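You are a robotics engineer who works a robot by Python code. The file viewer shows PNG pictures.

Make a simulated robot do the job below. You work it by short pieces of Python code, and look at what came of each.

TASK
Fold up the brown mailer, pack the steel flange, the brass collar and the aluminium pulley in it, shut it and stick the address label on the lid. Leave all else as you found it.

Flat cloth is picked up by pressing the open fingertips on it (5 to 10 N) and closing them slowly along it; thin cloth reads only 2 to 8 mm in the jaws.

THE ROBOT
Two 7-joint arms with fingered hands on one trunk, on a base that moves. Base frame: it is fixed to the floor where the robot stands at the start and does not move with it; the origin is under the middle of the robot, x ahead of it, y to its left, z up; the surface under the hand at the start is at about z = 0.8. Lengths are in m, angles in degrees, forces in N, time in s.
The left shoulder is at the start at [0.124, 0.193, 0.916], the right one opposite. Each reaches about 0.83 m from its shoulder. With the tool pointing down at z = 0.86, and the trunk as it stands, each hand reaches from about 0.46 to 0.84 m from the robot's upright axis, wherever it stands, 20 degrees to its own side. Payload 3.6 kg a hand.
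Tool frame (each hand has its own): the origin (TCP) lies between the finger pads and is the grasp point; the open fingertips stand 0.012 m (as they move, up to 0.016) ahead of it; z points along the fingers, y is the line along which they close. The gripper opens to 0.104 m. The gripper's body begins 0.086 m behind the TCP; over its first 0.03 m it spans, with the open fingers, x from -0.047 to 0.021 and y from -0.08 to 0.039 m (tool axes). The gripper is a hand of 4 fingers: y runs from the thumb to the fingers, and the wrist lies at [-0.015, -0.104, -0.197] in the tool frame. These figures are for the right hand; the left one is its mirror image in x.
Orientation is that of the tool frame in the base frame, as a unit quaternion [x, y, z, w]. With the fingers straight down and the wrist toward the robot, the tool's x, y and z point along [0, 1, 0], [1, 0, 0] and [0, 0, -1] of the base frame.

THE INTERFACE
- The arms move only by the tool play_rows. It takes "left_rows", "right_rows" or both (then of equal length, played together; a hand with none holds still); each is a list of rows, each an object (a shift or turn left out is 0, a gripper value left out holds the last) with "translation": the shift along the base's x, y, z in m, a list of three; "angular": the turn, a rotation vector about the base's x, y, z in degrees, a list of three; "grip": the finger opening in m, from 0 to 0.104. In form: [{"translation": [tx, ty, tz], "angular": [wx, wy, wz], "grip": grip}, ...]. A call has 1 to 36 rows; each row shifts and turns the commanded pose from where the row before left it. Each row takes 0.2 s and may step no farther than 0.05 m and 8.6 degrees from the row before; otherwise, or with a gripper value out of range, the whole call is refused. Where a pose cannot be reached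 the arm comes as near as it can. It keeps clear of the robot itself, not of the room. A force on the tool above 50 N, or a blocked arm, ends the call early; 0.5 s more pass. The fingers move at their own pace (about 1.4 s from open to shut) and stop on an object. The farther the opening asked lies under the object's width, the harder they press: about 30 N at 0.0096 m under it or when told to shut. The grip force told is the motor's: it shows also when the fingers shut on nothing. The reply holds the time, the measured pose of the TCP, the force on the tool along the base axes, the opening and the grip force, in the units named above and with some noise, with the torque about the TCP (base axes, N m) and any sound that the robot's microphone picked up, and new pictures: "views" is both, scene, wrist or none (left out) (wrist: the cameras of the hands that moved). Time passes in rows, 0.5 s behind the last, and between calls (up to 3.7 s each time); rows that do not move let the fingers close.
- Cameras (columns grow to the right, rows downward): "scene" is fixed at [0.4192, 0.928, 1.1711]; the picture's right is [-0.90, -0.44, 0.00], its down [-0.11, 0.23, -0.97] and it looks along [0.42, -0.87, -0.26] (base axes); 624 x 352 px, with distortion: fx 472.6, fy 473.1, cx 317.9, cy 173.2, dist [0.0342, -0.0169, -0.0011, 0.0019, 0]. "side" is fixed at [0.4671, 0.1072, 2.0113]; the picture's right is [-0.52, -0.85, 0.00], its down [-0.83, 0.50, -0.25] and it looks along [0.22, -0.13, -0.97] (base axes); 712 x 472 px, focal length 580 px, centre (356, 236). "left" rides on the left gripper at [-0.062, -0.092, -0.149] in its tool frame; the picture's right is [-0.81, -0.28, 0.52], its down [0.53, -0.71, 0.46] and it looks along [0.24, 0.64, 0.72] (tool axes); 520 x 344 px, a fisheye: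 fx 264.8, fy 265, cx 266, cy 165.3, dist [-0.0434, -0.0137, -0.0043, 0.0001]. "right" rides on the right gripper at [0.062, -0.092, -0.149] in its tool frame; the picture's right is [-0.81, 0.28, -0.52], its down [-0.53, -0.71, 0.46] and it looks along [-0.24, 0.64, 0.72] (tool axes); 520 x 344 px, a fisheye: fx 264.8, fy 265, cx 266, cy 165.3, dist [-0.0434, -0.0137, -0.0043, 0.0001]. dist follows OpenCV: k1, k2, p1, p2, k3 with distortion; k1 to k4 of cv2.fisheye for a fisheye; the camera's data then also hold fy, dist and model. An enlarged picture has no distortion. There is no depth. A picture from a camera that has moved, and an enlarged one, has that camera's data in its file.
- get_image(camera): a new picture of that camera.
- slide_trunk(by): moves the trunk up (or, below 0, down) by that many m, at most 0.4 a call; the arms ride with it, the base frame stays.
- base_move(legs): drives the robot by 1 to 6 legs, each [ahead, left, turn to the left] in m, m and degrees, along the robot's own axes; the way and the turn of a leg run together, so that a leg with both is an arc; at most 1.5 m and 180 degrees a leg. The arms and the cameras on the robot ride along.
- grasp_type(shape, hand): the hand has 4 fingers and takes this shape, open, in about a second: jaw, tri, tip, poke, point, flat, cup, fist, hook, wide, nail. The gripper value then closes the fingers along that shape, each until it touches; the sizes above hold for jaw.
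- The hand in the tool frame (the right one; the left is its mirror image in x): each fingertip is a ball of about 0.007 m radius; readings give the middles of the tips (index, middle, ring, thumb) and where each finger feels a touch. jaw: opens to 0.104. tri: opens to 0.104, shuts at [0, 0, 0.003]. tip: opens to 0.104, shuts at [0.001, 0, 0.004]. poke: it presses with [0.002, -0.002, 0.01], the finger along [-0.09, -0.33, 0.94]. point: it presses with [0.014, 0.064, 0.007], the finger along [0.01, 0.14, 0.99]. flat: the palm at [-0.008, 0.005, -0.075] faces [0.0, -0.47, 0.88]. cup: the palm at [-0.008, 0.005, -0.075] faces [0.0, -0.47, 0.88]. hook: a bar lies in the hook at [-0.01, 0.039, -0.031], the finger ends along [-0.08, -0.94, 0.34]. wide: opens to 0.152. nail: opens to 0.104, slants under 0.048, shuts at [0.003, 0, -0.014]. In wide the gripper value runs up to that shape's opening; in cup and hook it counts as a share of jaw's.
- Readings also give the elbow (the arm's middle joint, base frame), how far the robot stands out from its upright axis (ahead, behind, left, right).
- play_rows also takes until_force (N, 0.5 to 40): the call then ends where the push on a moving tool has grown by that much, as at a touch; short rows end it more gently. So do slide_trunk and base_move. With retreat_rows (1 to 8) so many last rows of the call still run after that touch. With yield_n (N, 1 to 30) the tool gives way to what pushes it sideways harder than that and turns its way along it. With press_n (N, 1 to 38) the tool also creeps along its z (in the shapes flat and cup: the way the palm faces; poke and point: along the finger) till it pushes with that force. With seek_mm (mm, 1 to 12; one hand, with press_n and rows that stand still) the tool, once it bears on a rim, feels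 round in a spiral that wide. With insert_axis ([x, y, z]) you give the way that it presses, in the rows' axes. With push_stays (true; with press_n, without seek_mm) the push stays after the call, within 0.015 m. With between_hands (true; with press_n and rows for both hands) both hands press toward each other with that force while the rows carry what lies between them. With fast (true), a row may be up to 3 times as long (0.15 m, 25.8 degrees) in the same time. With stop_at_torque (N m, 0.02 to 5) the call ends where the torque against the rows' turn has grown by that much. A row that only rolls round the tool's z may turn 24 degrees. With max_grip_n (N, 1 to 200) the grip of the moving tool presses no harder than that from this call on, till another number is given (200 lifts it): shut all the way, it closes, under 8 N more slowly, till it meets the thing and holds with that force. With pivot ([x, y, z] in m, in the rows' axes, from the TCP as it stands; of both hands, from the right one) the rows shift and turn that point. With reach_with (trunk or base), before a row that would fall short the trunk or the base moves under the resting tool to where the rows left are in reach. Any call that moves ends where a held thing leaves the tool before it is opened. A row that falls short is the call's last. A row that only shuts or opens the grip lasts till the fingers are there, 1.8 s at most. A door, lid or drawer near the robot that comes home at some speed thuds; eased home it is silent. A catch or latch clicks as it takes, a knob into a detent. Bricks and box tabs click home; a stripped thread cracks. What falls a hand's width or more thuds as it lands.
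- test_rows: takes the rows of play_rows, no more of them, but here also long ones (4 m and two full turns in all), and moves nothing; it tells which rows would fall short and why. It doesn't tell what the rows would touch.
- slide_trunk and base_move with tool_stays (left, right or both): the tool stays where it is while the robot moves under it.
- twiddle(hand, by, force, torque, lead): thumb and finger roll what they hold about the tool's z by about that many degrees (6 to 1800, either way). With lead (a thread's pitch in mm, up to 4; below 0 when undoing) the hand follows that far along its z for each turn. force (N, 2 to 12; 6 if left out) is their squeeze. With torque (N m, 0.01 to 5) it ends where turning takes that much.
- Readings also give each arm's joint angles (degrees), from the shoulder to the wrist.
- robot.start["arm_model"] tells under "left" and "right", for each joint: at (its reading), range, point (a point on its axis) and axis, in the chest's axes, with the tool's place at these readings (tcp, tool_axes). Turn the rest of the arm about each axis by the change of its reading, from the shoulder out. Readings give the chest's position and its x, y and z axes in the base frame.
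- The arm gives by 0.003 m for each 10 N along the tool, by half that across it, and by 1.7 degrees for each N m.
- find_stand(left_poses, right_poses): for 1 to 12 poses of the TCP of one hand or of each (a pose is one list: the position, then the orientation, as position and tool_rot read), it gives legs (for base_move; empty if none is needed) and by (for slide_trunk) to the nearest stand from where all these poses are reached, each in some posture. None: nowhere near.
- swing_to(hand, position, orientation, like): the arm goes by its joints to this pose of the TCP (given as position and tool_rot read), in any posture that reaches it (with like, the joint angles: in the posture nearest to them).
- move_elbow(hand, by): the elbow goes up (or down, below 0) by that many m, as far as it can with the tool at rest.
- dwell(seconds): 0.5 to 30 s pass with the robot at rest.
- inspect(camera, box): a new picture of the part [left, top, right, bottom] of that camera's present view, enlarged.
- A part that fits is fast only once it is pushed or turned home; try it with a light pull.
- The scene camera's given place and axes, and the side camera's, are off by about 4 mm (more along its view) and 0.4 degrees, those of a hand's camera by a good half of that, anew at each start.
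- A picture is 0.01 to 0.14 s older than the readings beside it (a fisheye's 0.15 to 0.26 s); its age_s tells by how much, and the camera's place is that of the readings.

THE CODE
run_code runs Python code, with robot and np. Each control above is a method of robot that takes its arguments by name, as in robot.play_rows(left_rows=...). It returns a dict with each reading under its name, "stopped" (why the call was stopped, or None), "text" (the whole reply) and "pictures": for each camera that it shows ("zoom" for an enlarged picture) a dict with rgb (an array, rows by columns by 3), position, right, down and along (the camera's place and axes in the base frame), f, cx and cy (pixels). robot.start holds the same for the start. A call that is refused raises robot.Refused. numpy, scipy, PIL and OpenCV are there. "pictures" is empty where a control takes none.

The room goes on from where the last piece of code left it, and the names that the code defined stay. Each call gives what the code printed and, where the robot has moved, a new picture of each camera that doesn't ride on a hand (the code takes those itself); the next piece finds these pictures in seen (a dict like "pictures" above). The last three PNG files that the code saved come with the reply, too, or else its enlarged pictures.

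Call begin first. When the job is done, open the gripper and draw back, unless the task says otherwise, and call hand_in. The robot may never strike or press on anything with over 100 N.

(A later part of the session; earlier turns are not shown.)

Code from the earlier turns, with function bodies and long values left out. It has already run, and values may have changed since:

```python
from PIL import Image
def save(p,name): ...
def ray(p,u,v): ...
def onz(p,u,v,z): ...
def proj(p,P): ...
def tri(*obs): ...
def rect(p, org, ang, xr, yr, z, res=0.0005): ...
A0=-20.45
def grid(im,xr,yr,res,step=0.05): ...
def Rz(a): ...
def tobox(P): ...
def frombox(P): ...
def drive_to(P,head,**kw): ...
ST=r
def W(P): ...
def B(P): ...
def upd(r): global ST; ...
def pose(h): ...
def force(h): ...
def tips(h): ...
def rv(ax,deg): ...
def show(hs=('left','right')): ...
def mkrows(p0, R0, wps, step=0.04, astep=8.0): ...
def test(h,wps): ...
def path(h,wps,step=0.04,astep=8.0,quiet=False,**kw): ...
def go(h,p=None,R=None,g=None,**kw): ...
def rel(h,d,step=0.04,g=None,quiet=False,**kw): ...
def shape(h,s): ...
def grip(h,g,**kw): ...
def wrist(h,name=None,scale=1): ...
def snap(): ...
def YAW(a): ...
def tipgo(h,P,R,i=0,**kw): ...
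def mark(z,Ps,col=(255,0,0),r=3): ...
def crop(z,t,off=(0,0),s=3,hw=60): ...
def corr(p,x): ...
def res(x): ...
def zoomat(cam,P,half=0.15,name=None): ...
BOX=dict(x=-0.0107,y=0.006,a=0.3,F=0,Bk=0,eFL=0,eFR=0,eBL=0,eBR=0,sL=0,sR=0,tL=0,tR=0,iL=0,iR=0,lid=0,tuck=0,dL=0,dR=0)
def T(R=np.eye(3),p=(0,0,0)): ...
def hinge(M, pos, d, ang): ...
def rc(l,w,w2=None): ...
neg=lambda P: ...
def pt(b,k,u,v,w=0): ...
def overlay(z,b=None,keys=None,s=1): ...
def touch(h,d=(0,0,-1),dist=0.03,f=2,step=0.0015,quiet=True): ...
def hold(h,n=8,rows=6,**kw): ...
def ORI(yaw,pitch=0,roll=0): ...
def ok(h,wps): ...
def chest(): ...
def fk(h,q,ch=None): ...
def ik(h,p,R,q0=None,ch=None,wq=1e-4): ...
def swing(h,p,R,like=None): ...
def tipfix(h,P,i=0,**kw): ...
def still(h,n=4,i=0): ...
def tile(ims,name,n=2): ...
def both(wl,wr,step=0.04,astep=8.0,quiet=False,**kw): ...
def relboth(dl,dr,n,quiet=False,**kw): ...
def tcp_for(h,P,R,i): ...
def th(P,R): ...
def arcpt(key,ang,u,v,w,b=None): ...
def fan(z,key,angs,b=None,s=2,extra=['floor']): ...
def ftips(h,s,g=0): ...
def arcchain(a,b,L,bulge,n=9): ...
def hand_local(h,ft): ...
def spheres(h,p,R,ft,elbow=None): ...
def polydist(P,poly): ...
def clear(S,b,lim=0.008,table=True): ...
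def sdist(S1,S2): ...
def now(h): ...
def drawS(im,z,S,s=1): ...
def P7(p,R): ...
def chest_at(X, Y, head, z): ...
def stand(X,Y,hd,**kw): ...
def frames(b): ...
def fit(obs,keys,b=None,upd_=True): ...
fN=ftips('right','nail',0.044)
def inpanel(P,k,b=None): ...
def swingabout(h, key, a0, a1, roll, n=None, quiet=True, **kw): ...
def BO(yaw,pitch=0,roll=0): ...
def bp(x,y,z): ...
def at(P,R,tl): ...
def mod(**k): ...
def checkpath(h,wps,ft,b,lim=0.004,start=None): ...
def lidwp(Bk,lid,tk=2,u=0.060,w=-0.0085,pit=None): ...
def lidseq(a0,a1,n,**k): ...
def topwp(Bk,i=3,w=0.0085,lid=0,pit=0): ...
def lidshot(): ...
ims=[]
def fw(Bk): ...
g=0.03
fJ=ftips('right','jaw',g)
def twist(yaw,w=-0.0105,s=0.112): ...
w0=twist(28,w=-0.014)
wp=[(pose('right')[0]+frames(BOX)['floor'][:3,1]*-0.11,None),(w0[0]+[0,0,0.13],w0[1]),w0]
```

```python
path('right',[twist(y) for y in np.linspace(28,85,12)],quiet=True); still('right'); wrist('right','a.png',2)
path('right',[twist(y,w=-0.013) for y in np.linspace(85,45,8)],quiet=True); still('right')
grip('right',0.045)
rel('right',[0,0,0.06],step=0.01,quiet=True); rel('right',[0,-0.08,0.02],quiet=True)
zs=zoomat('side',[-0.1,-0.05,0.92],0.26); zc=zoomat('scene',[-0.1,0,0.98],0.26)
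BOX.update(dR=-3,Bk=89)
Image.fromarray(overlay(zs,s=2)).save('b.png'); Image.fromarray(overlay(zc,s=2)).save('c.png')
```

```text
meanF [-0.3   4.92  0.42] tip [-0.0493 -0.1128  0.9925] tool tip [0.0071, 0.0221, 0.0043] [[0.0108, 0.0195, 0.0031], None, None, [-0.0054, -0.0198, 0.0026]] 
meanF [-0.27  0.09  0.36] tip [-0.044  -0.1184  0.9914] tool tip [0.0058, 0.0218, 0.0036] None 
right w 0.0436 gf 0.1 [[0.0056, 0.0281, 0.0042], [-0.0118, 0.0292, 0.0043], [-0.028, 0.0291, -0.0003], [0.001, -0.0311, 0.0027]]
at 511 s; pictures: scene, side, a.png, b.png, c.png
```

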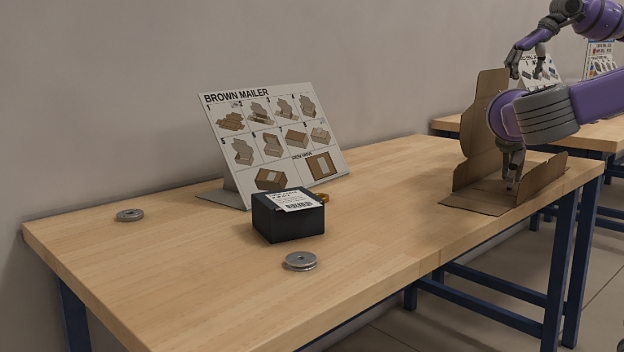

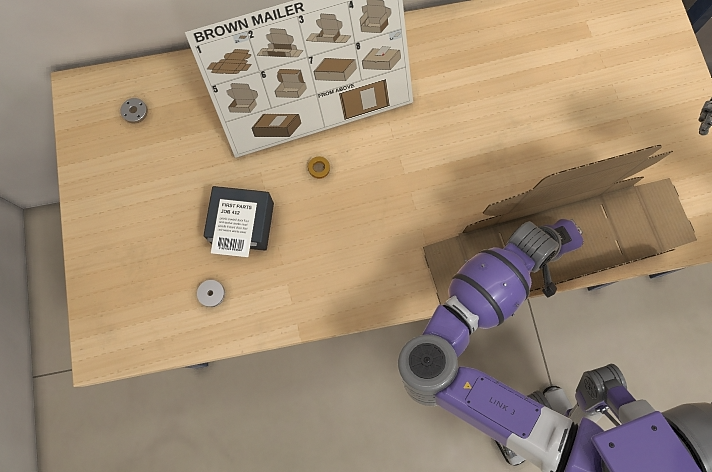

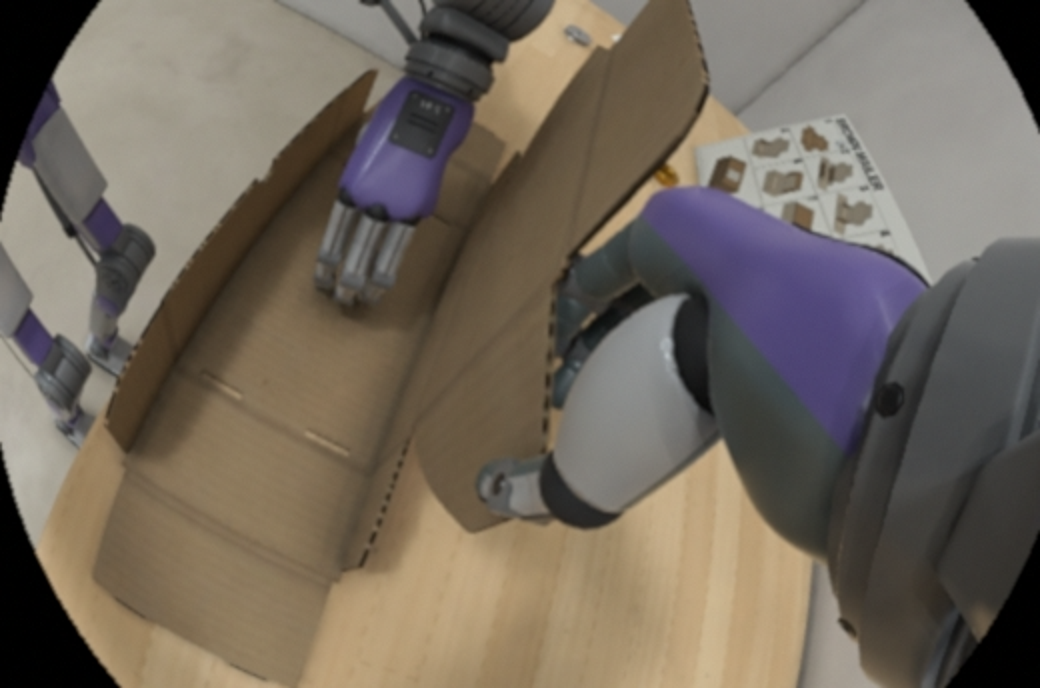

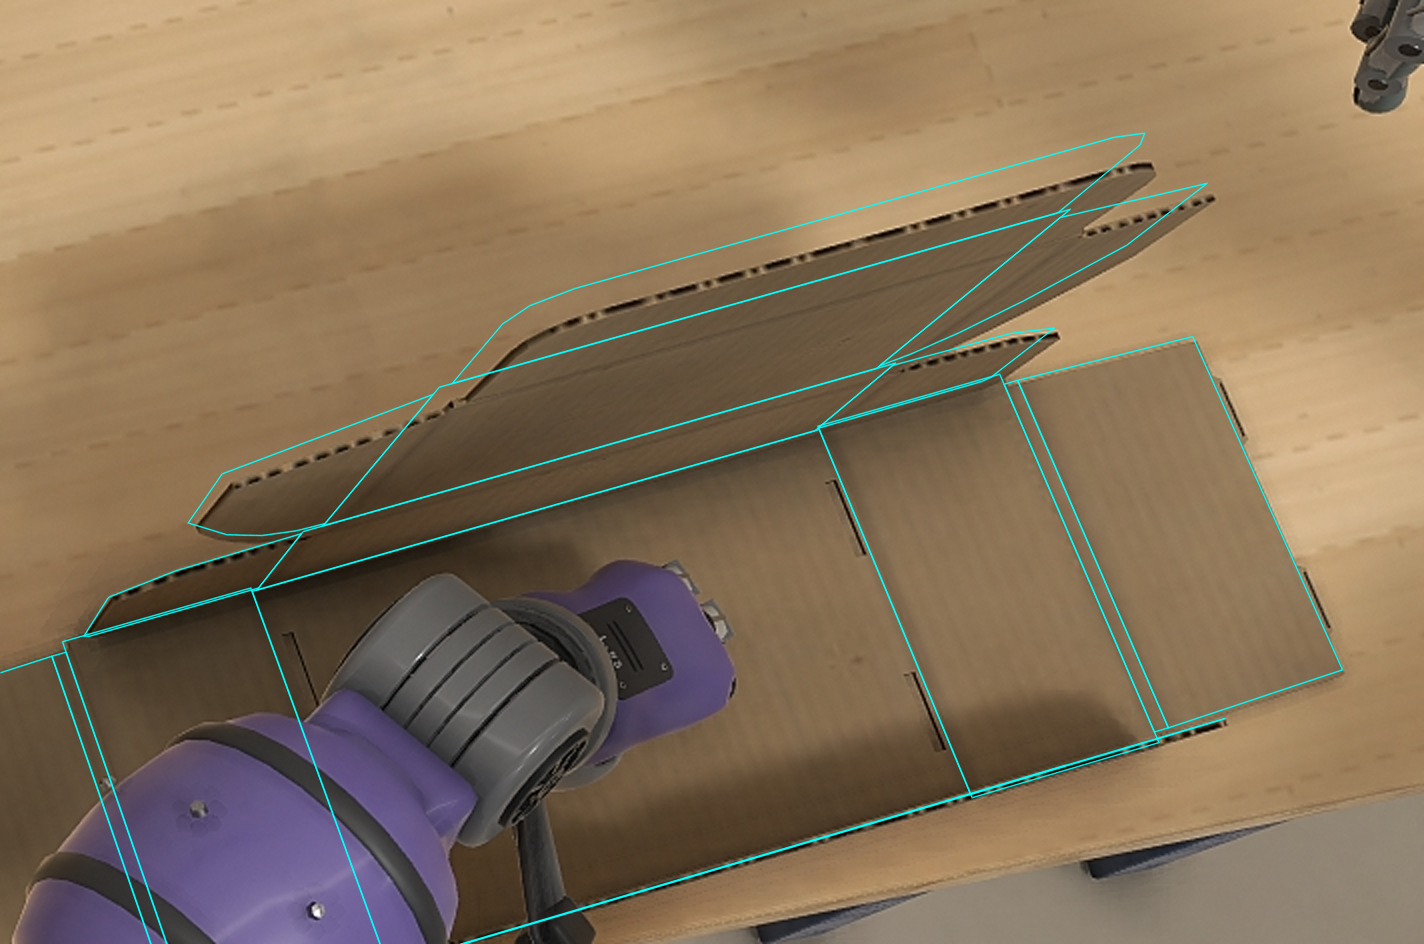

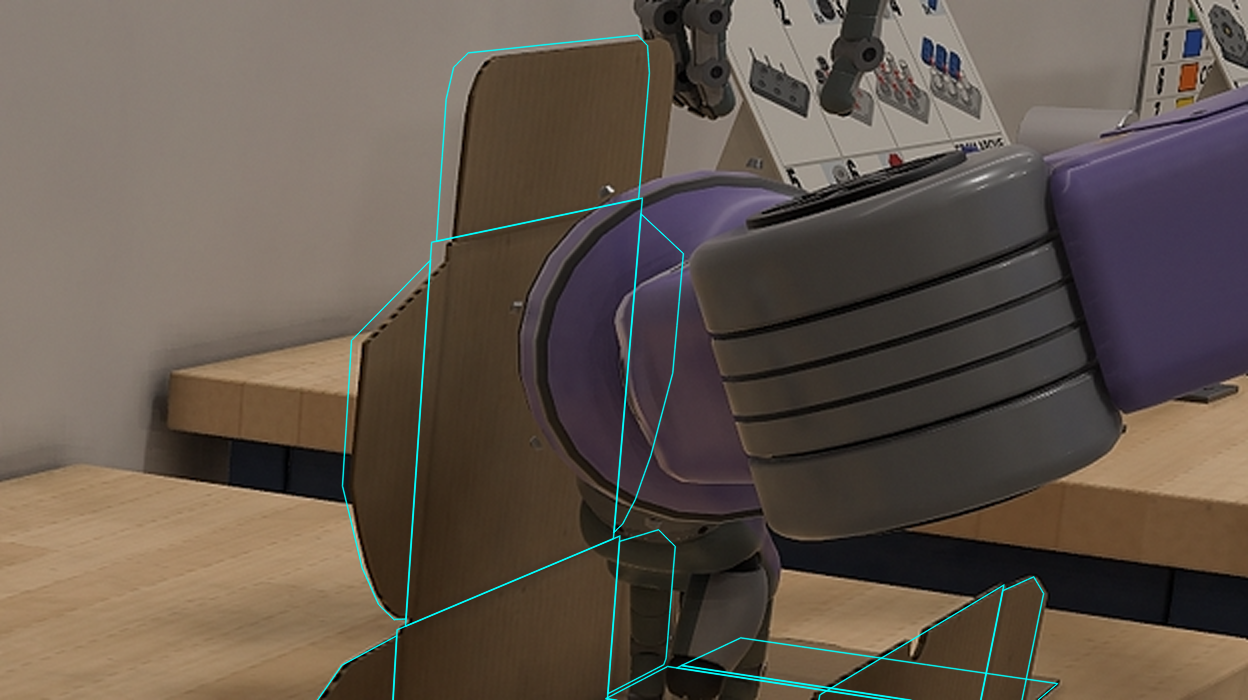

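```python
BOX.update(Bk=90.8,dR=-4)
rel('left',[0,0,0.03],quiet=True)
go('right',bp(-0.02,-0.3,1.0),BO(30,10),quiet=True)
upd(robot.base_move(legs=[[-0.085,0.0,-3.5]],tool_stays='left')); print(W(list(ST['robot x, y, heading'][:2])+[0]),ST['robot x, y, heading'][2]-A0); show()
HL=(bp(0.02,0.035,0.8145),BO(-80))
print(clear(spheres('left',*HL,ST['left_fingertips']),mod(F=148),0.02,False))
go('left',HL[0]+[0,0,0.012],HL[1],quiet=True); touch('left',f=2.5); hold('left',14); print(clear(now('left'),mod(F=148),0.02,False))
shape('right','nail'); grip('right',0.044)
def fwp(a,w=-0.0085): return th(arcpt('F',a,0.067,0.07,w),BO(0,np.interp(a,[90,150],[22,15])))
for a in (86,120,148): print(a,clear(spheres('right',*fwp(a),fN),mod(F=a),0.006),sdist(now('left'),spheres('right',*fwp(a),fN)))
w0=fwp(86,-0.022); wp=[(w0[0]+[0,-0.05,0.06],w0[1]),(w0[0]+[0,0,0.05],w0[1]),w0]
checkpath('right',wp,fN,BOX); ok('right',wp+[fwp(a) for a in (90,110,130,148)])
```

```text
[-0.6692 -0.0756  0.    ] 5.75
t 516.1 stopped None
  left jaw p [-0.1605  0.0313  0.8355] y [ 0.27 -0.96 -0.  ] z [ 0.  0. -1.] F [-0.6 -0.1  0.1] w 0.0666 gf 0.0 q [99.1, 40.8, -79.2, 95.3, 92.6, -55.6, -32.8]
  right jaw p [-0.2328 -0.3359  1.0007] y [0.83 0.52 0.17] z [ 0.15  0.09 -0.99] F [ 0.8 -0.4 -0.6] w 0.0437 gf 0.1 q [118.6, 103.3, -79.6, 135.0, 90.9, -49.2, 7.5]
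floor/idxtip:1 floor/midtip:1 floor/thtip:2 floor/ringtip:4 dL/wrist:4 lid/palm:8 Bk/ring:10 lid/ring:10 lid/wrist:11 floor/mid:11 floor/idx:11 floor/th:13 lid/flange:13 dL/flange:14 floor/ring:14 F/th:15 Bk/ringtip:16 tuck/wrist:16 Bk/palm:20
t 521.0 stopped None
  left jaw p [-0.1273  0.0404  0.8143] y [ 0.27 -0.96  0.01] z [ 0.01 -0.   -1.  ] F [-0.3  1.  13.7] w 0.0649 gf 0.0 q [97.1, 36.1, -77.3, 83.3, 95.7, -56.6, -42.5]
  >> left_mean force: [-0.75, 0.52, 12.62] | left_still pressing with: 14 | left_touch: [-, [0.0076, 0.0391, 0.012], -, [-0.0051, -0.046, 0.0111]] | right_mean force: [0.01, -0.13, 0.04] | left joints allow a turn about the tool's z of: [80.0, -210.0]
floor/idxtip:1 floor/midtip:1 floor/thtip:2 floor/ringtip:4 dL/wrist:6 lid/palm:9 Bk/ring:11 lid/ring:11 floor/mid:11 floor/idx:11 lid/wrist:13 floor/th:13 F/th:13 floor/ring:14 lid/flange:14 dL/flange:15 Bk/ringtip:16 tuck/wrist:18
right nail [[0.0006, 0.0579, 0.003], [-0.0082, -0.0042, -0.0443], [-0.0261, -0.0083, -0.051], [-0.0007, -0.0592, 0.0012]]
right w 0.0429 gf 0.1 [[0.0009, 0.0297, -0.0138], [-0.0087, -0.0043, -0.0478], [-0.025, -0.0069, -0.0551], [0.0004, -0.0283, -0.0152]]
86 F/thtip:1 ('idx', 'idx', np.float64(0.062))
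120 F/thtip:1 ('mid', 'idx', np.float64(0.044))
148 F/thtip:1 ('mid', 'idx', np.float64(0.034))
clear
right hand would fall short: row 1, 2, 3, 4, 5 (row 1: joint 4 at its end (1 is at the shoulder); short by 0.17 m and 22.0 degrees; another posture of the arm reaches the last pose; with reach_with the robot looks for a place from which the rows are in reach)
at 524 s; pictures: scene, side
```

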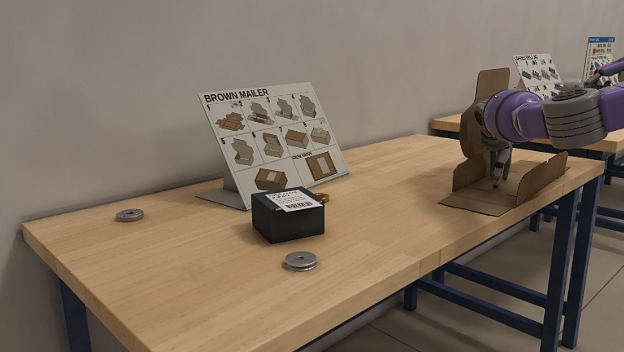

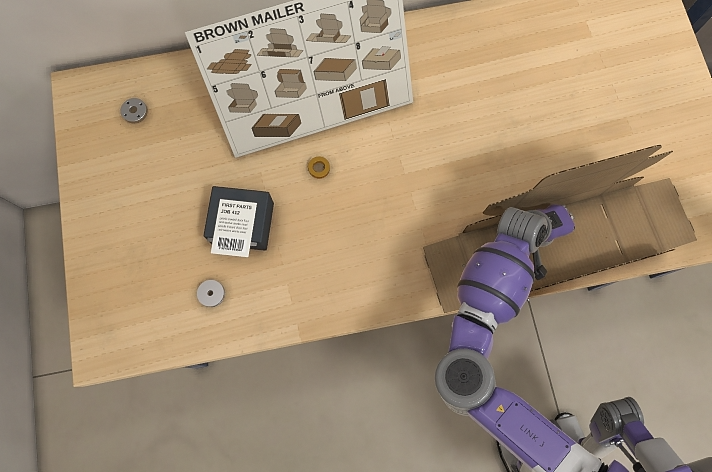

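```python
shape('right','poke'); upd(robot.dwell(seconds=1.5)); print(ST['right_fingertips'])
fP=ftips('right','poke'); PK=fP[0]
def fwp(a,w=-0.0085): return at(arcpt('F',a,0.067,0.085,w),BO(85,15),PK)
for a in (86,120,148): print(a,clear(spheres('right',*fwp(a),fP),mod(F=a),0.006),sdist(now('left'),spheres('right',*fwp(a),fP)))
w0=fwp(86,-0.02); wp=[(bp(-0.06,-0.2,0.96),w0[1]),(w0[0]+[0,0,0.04],w0[1]),w0]
checkpath('right',wp,fP,BOX)
if ok('right',wp+[fwp(a) for a in (90,110,130,148)]):
    path('right',wp,quiet=True)
    path('right',[fwp(a) for a in np.linspace(86,120,9)],quiet=True); still('right')
    path('right',[fwp(a) for a in np.linspace(120,146,8)],quiet=True); still('right')
    zc=zoomat('scene',[-0.18,0,0.86],0.2); Image.fromarray(fan(zc,'F',range(90,161,10))).save('a.png')
    path('right',[fwp(a) for a in np.linspace(146,88,14)],quiet=True); still('right')
    zc=zoomat('scene',[-0.18,0,0.86],0.2); Image.fromarray(fan(zc,'F',range(90,161,10))).save('b.png')
```

```text
right poke [[0.0022, 0.0064, 0.0046], [-0.0094, -0.0027, -0.0422], [-0.0245, -0.0073, -0.0525], [0.0094, -0.0001, -0.0366]]
[[0.0019, 0.0014, 0.0032], [-0.0092, -0.0043, -0.0471], [-0.0249, -0.0065, -0.0547], [0.0067, -0.0027, -0.041]]
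86 F/idx:0 F/idxtip:0 ('palm', 'ring', np.float64(0.085))
120 F/idxtip:0 ('palm', 'ring', np.float64(0.06))
148 F/idxtip:0 ('idx', 'mid', np.float64(0.046))
clear
every row is in reach
meanF [-2.48 -1.18  1.23] tip [-0.1884 -0.0854  0.8628] tool tip [0.0016, 0.002, 0.004] [[-0.0034, 0.0044, 0.0101], None, None, None] 
meanF [-10.5   -1.6   15.05] tip [-0.1653 -0.0856  0.8511] tool tip [0.0014, -0.0015, 0.0028] [[-0.0034, 0.002, 0.0089], None, None, None] 
meanF [-0.14  0.06  0.12] tip [-0.2208 -0.0892  0.8596] tool tip [0.0019, 0.0006, 0.0031] None
at 541 s; pictures: scene, side, a.png, b.png
```

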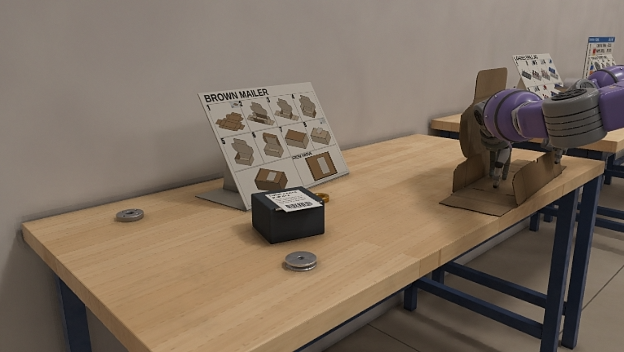

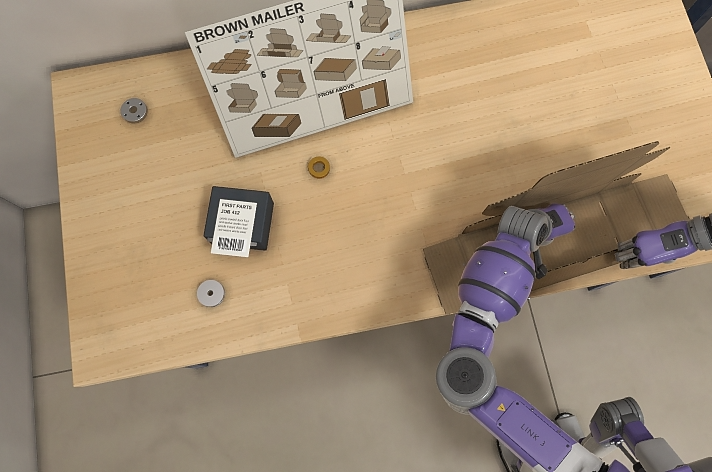

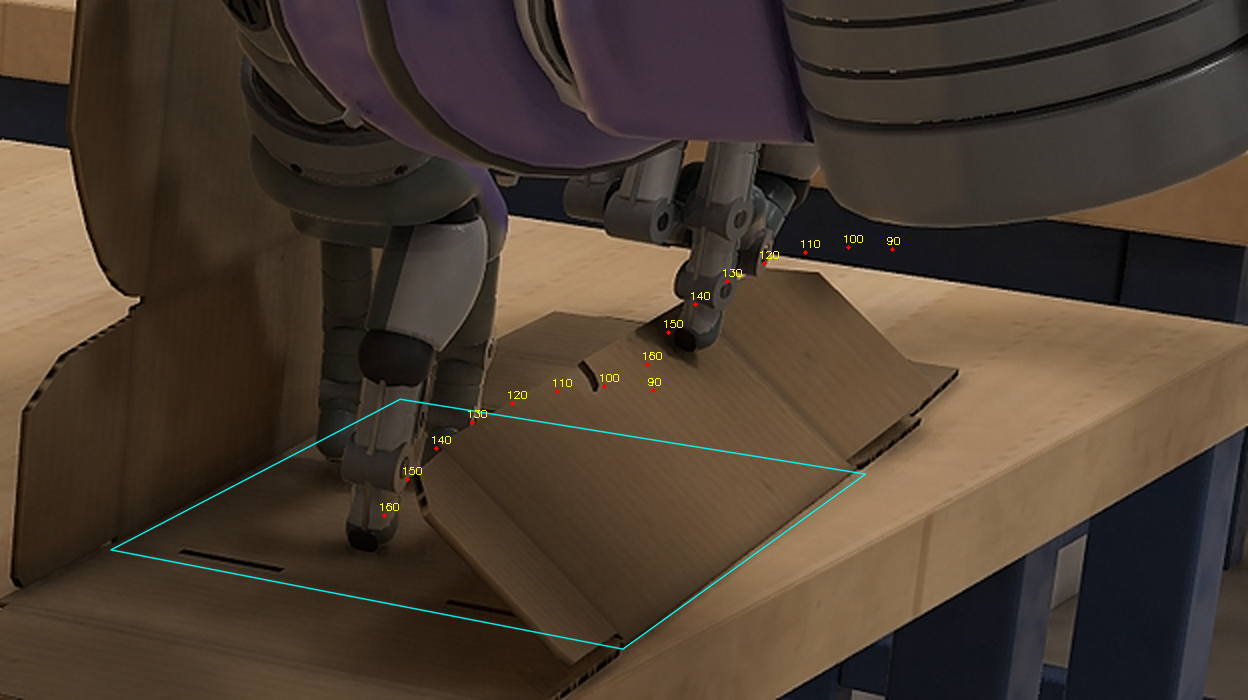

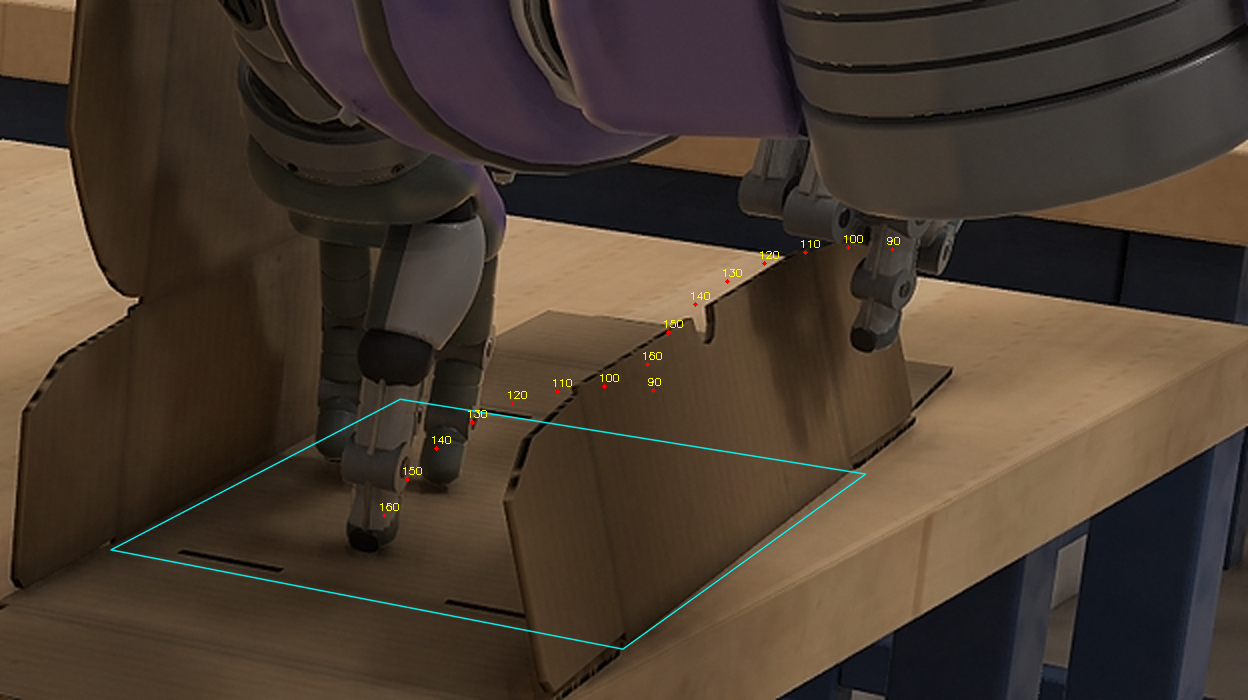

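```python
rel('right',[0,0,0.05],quiet=True); go('right',bp(-0.03,-0.3,0.97),BO(70,10),quiet=True)
zs=zoomat('side',[-0.14,-0.0,0.85],0.33); BOX.update(F=104,a=6.7)
Image.fromarray(overlay(zs,s=2)).save('a.png')
pw=wrist('right'); Image.fromarray(overlay(pw,s=2)).save('b.png')
```

```text
at 545 s; pictures: scene, side, a.png, b.png
```

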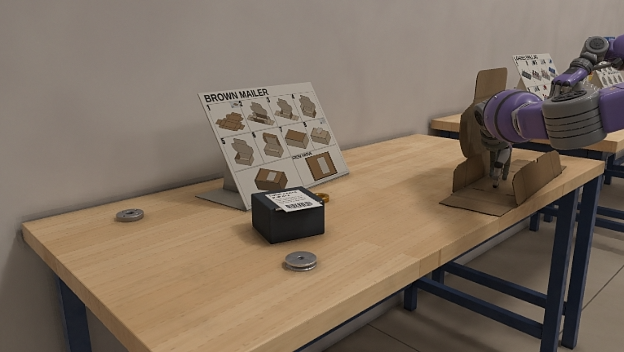

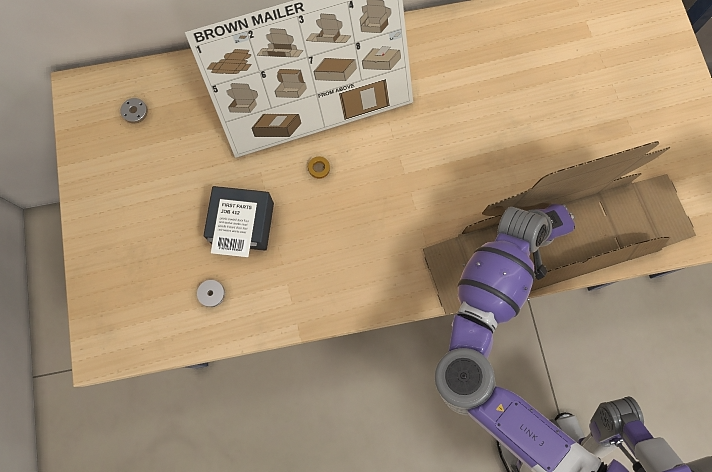

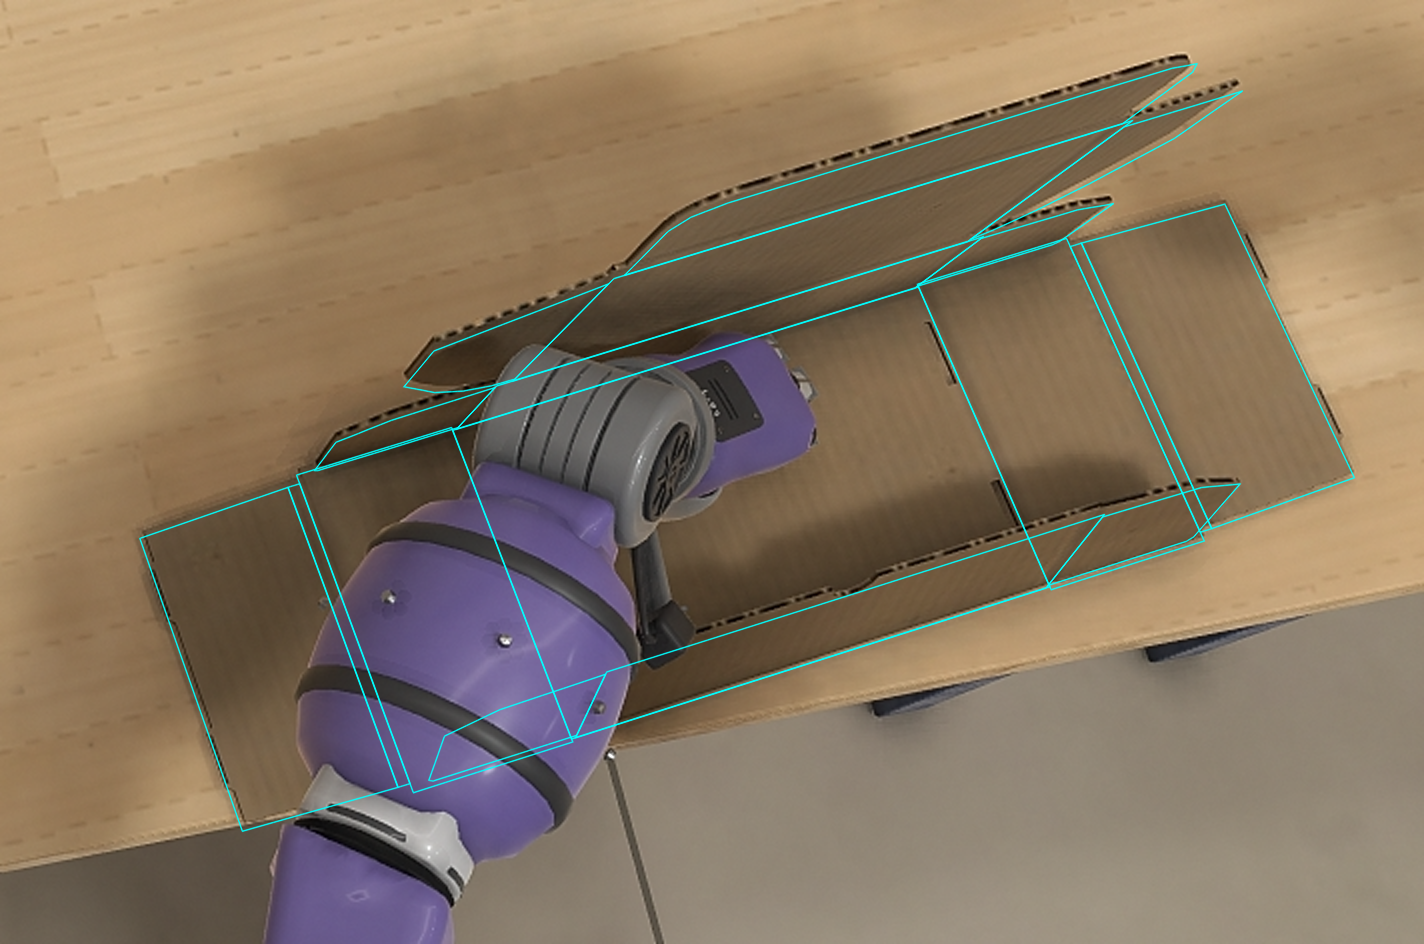

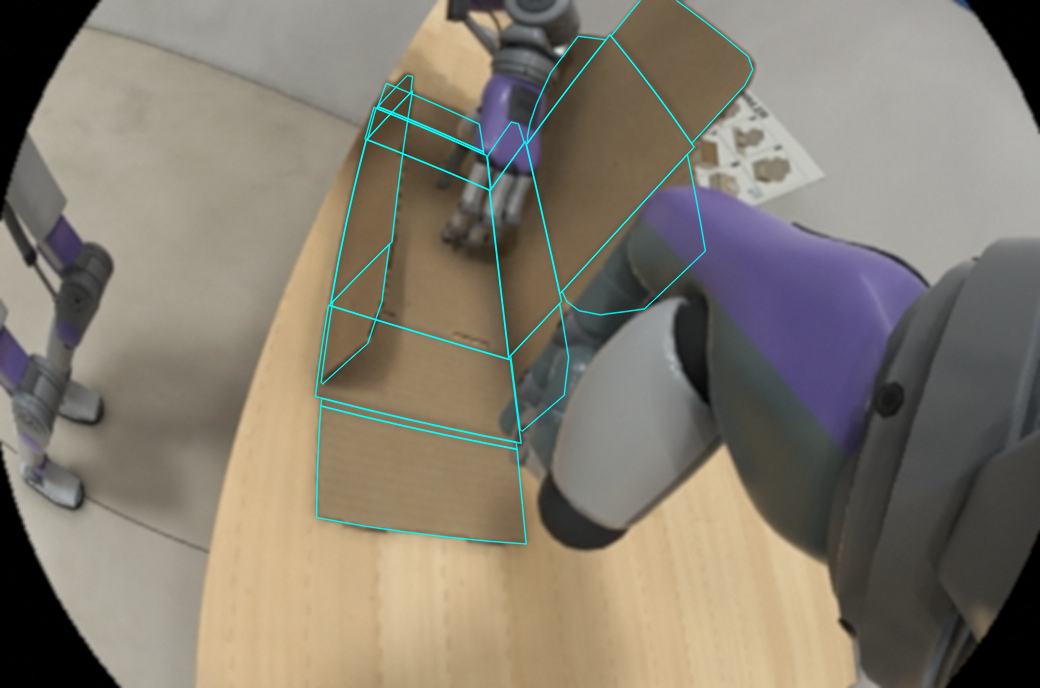

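```python
fit([(zs,2,1224,200,'iR',0.0765,0.0735),(zs,2,1353,476,'iR',0.0765,-0.0735),(zs,2,138,531,'iL',0.0765,-0.0735),(zs,2,244,825,'iL',0.0765,0.0735),(zs,2,1103,508,'F',0.078,0.1205),(zs,2,1240,484,'eFR',0.0745,-0.061),(zs,2,1111,199,'eBR',0.0745,0.061)],['x','y','a','F','eFR','Bk'])
BOX['eFL']=BOX['eFR']
def fin(a,w=0.0085): return at(arcpt('F',a,0.068,0.085,w),BO(85,15),PK)
w0=fin(BOX['F'],0.02); wp=[(w0[0]+[0,0,0.04],w0[1]),w0]
checkpath('right',wp,fP,BOX)
path('right',wp,quiet=True); path('right',[fin(a) for a in np.linspace(BOX['F']+5,89,8)],quiet=True,until_force=4); still('right')
path('right',[fin(89,0.02)],quiet=True); BOX['F']=89.5
zc=zoomat('scene',[-0.18,0,0.86],0.2); Image.fromarray(fan(zc,'F',range(80,111,5))).save('a.png')
def earwp(h,k,a,w=-0.0085,u=0.064,v=0.052,pit=35,yaw=90):
    sg=1 if k in('eFL','eBR') else -1
    return at(arcpt(k,a,u,sg*v,w),BO(yaw if h=='right' else -yaw,pit),ftips(h,'poke')[0])
for k in ('eFR','eBR'):
    for a in (0,30,60,90,122):
        w=earwp('right',k,a); q,e1,e2=ik('right',*w); print(k,a,q.round(),round(e1,3),clear(spheres('right',*w,fP,fk('right',q)[2][3]),mod(**{k:a}),0.007),sdist(now('left'),spheres('right',*w,fP))[2])
```

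```text
{'x': -0.1414, 'y': 0.0037, 'a': 6.5729, 'F': 104.6648, 'eFR': -1.9173, 'Bk': 90.1029} [ 0.3  0.5  0.1 -0.9  0.4  0.7 -1.6  0.1 -0.4  0.3  0.5 -0.3  0.6 -0.3]
clear
meanF [0.42 0.34 0.21] tip [-0.2015 -0.0866  0.8683] tool tip [0.0015, 0.0015, 0.0038] None 
eFR 0 [ 83.  64. -74.  91. 152. -60. -99.] 0.0 eFR/idxtip:0 eFR/idx:1 0.178
eFR 30 [ 85.  58. -71.  83. 150. -64. -97.] 0.0 eFR/idxtip:0 eFR/idx:2 0.162
eFR 60 [ 86.  52. -70.  77. 147. -65. -95.] 0.0 eFR/idxtip:0 eFR/idx:3 0.136
eFR 90 [ 87.  47. -70.  76. 145. -62. -93.] 0.0 eFR/idxtip:0 eFR/idx:3 0.104
eFR 122 [ 87.  45. -71.  80. 143. -57. -90.] 0.0 eFR/idxtip:0 eFR/idx:2 0.073
eBR 0 [  99.   20.  -55.   11.  129.  -95. -108.] 0.006 eBR/idx:-1 eBR/idxtip:0 0.158
eBR 30 [  94.   33.  -69.   39.  144.  -84. -101.] 0.0 eBR/idxtip:0 dR/ring:0 eBR/idx:1 dR/mid:5 0.147
eBR 60 [ 91.  40. -69.  57. 145. -74. -97.] 0.0 eBR/idxtip:0 eBR/idx:2 0.126
eBR 90 [ 89.  42. -70.  65. 144. -67. -94.] 0.0 eBR/idxtip:0 eBR/idx:3 0.097
eBR 122 [ 90.  38. -70.  66. 143. -64. -92.] 0.0 eBR/idxtip:0 eBR/idx:3 0.062
at 551 s; pictures: scene, side, a.png
```

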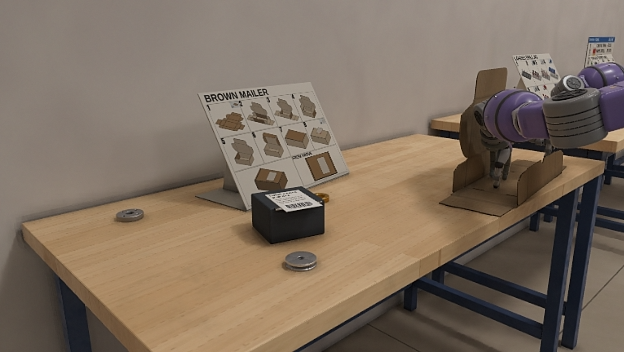

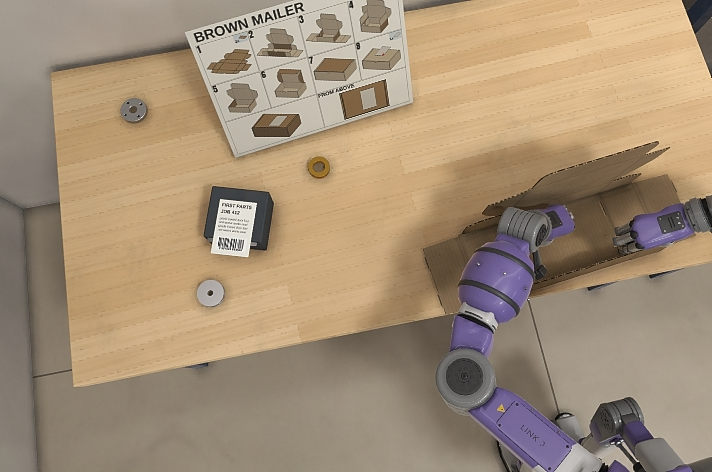

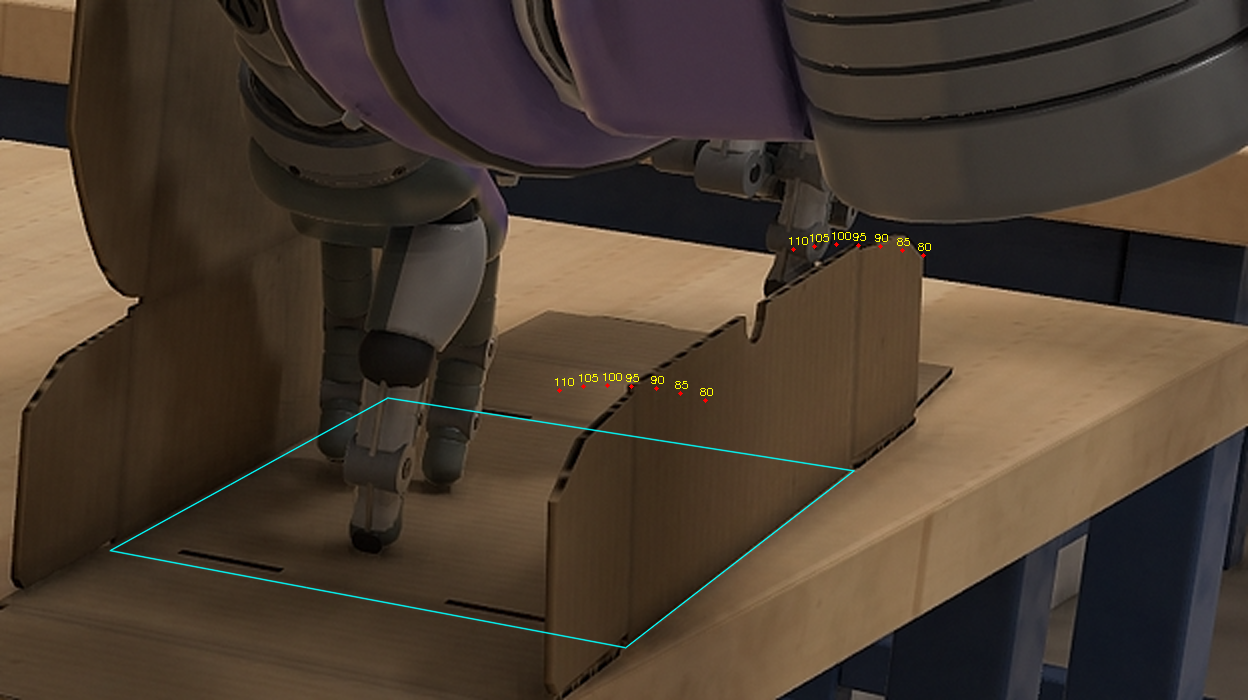

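```python
ims=[]
for tgt in (76,68):
    path('right',[fin(a) for a in np.linspace(98,tgt,10)],quiet=True,until_force=6); still('right')
    path('right',[fin(a) for a in np.linspace(tgt,104,12)],quiet=True)
    zc=zoomat('scene',[-0.22,0.06,0.86],0.1); ims.append(fan(zc,'F',range(80,111,5),s=1))
tile(ims,'a.png')
```

```text
meanF [1.27 0.02 0.23] tip [-0.2152 -0.0873  0.8694] tool tip [0.0015, 0.0014, 0.0033] [[0.0083, 0.0002, 0.0036], None, None, None] 
meanF [ 0.94 -0.    0.57] tip [-0.229  -0.0893  0.8691] tool tip [0.0024, 0.002, 0.0019] [[0.0071, 0.0014, 0.0051], None, None, None]
at 564 s; pictures: scene, side, a.png
```

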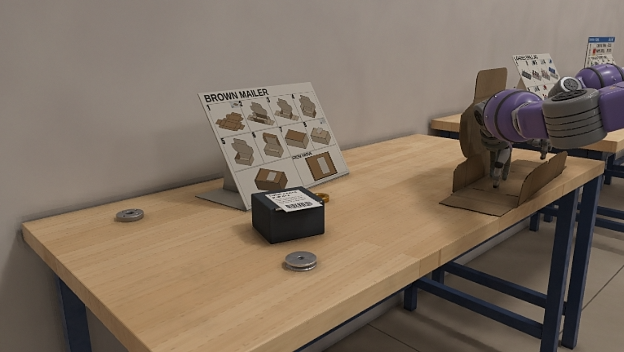

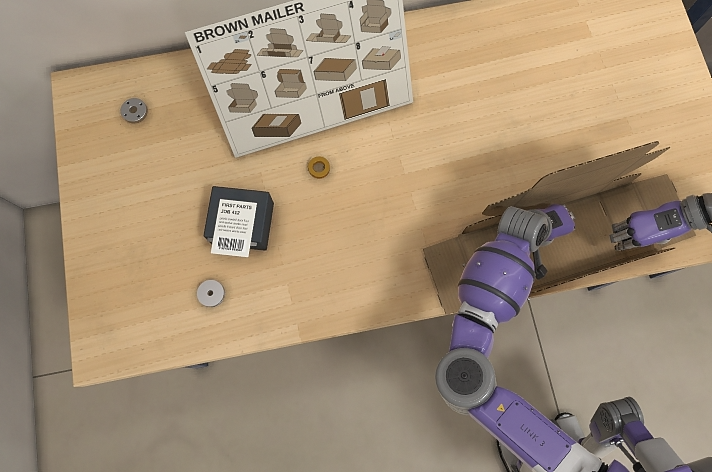

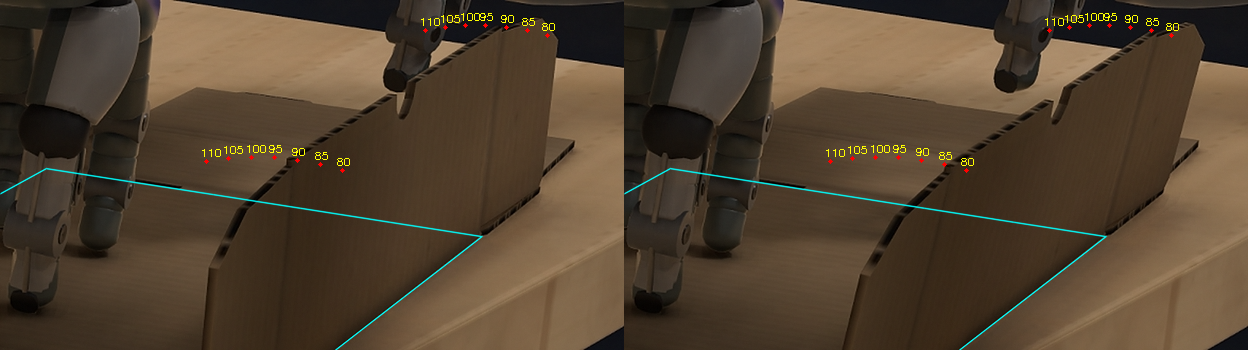

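```python
BOX.update(F=84)
rel('right',[0,0,0.04],quiet=True)
w0=earwp('right','eFR',0,w=-0.02); wp=[(w0[0]+[0,0,0.06],w0[1]),w0]
checkpath('right',wp,fP,BOX)
BOX.update(F=90)
seq=[earwp('right','eFR',a) for a in np.linspace(-5,122,27)]
if ok('right',wp+seq[::6]):
    path('right',wp,quiet=True)
    for part in (seq[:10],seq[10:20],seq[20:]):
        r=path('right',part,quiet=True,until_force=6); still('right')
        if r['stopped']: print(r['stopped']); break
    pw=wrist('right'); Image.fromarray(overlay(pw,mod(eFR=120),keys=['eFR','F'],s=2)).save('a.png')
    path('right',[earwp('right','eFR',a) for a in np.linspace(122,65,10)],quiet=True)
zs=zoomat('side',[-0.14,-0.1,0.85],0.2); Image.fromarray(fan(zs,'eFR',range(60,121,10),extra=['floor','F'])).save('b.png')
```

```text
clear
every row is in reach
meanF [-3.84 -1.79  1.02] tip [-0.174  -0.1823  0.8544] tool tip [0.0031, -0.0031, 0.0028] [[-0.0034, 0.0001, 0.0093], None, None, None] 
stopped in row 10 (right hand): the force on the tool changed by as much as was asked; the commanded pose now lies on the row's line, as far along as the tool got
at 575 s; pictures: scene, side, a.png, b.png
```

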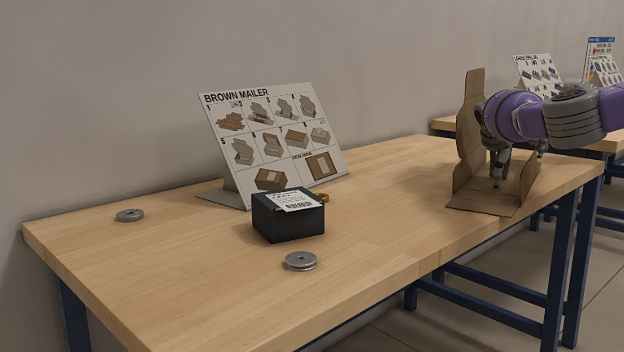

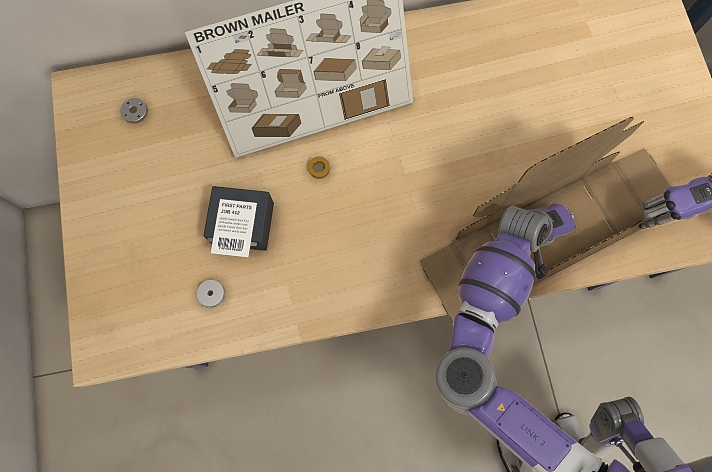

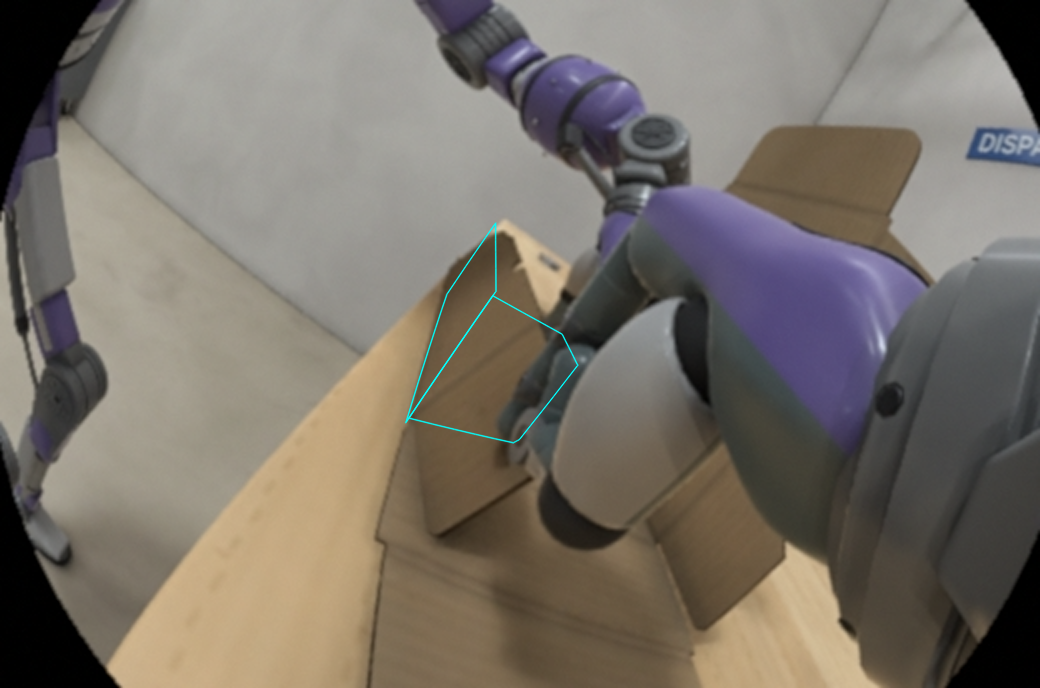

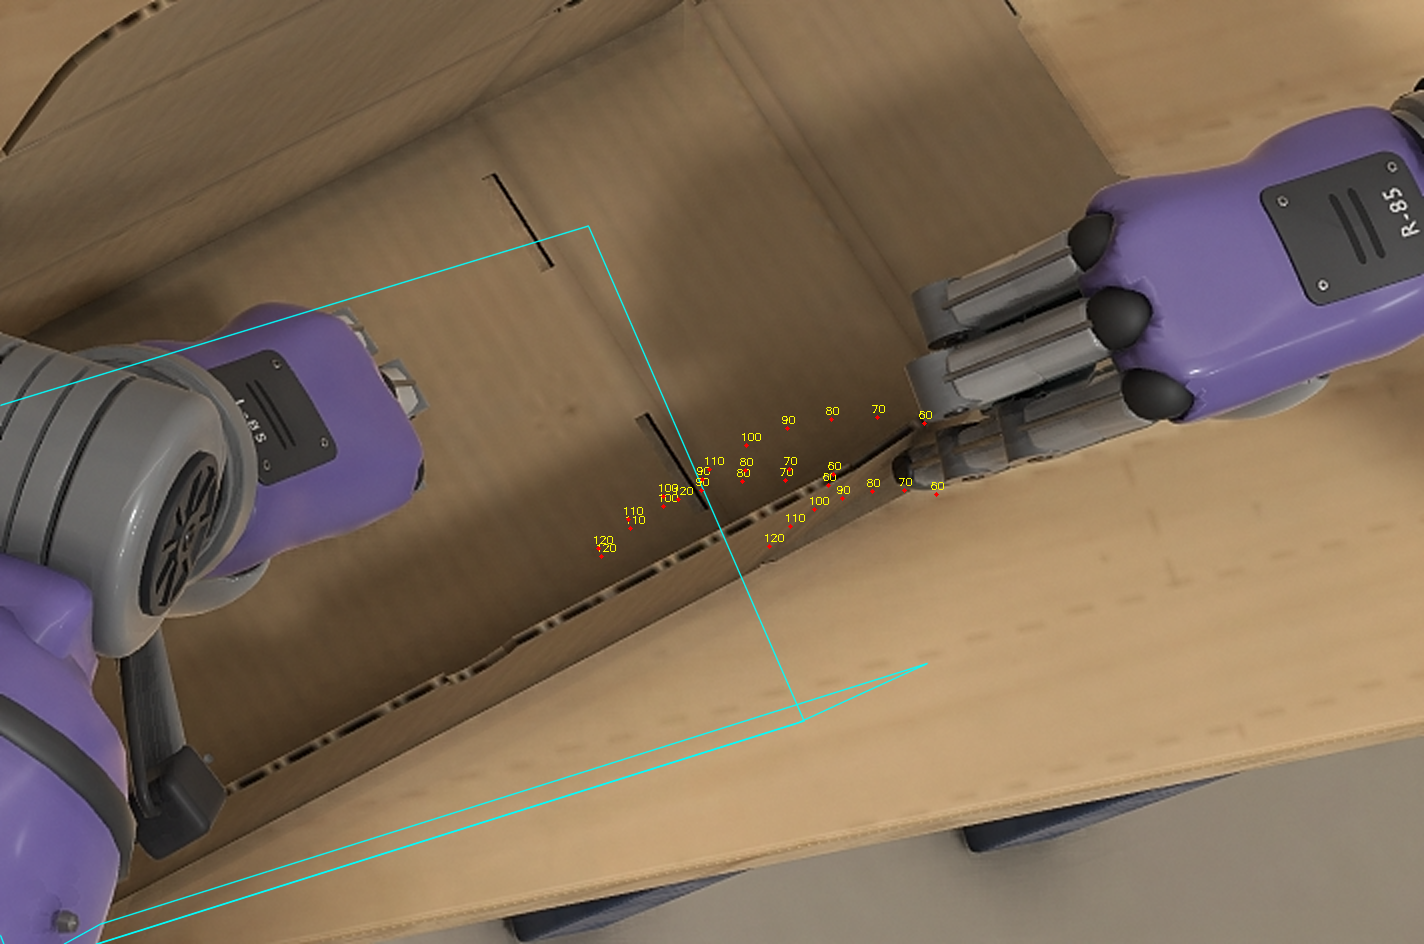

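```python
rel('right',[-0.02,-0.01,0],step=0.005,quiet=True); rel('right',[0,0,0.06],quiet=True); go('right',[-0.15,-0.36,0.98],ORI(60,10),quiet=True)
rel('left',[0,0,0.015],quiet=True); print(clear(now('left'),mod(a=15.5,x=-0.115,F=95),0.01,False))
rel('left',[-0.025,0,0.13],quiet=True); go('left',[-0.25,0.42,1.0],ORI(-20),quiet=True)
BOX.update(a=15.5,x=-0.118,y=0.01,F=95)
zs=zoomat('side',[-0.12,0,0.88],0.33); zc=zoomat('scene',[-0.12,0,0.9],0.25)
Image.fromarray(overlay(zs,s=2)).save('a.png'); Image.fromarray(overlay(zc,s=2)).save('b.png')
```

```text
floor/idxtip:6 floor/midtip:7 floor/thtip:8 floor/ringtip:9
at 584 s; pictures: scene, side, a.png, b.png
```

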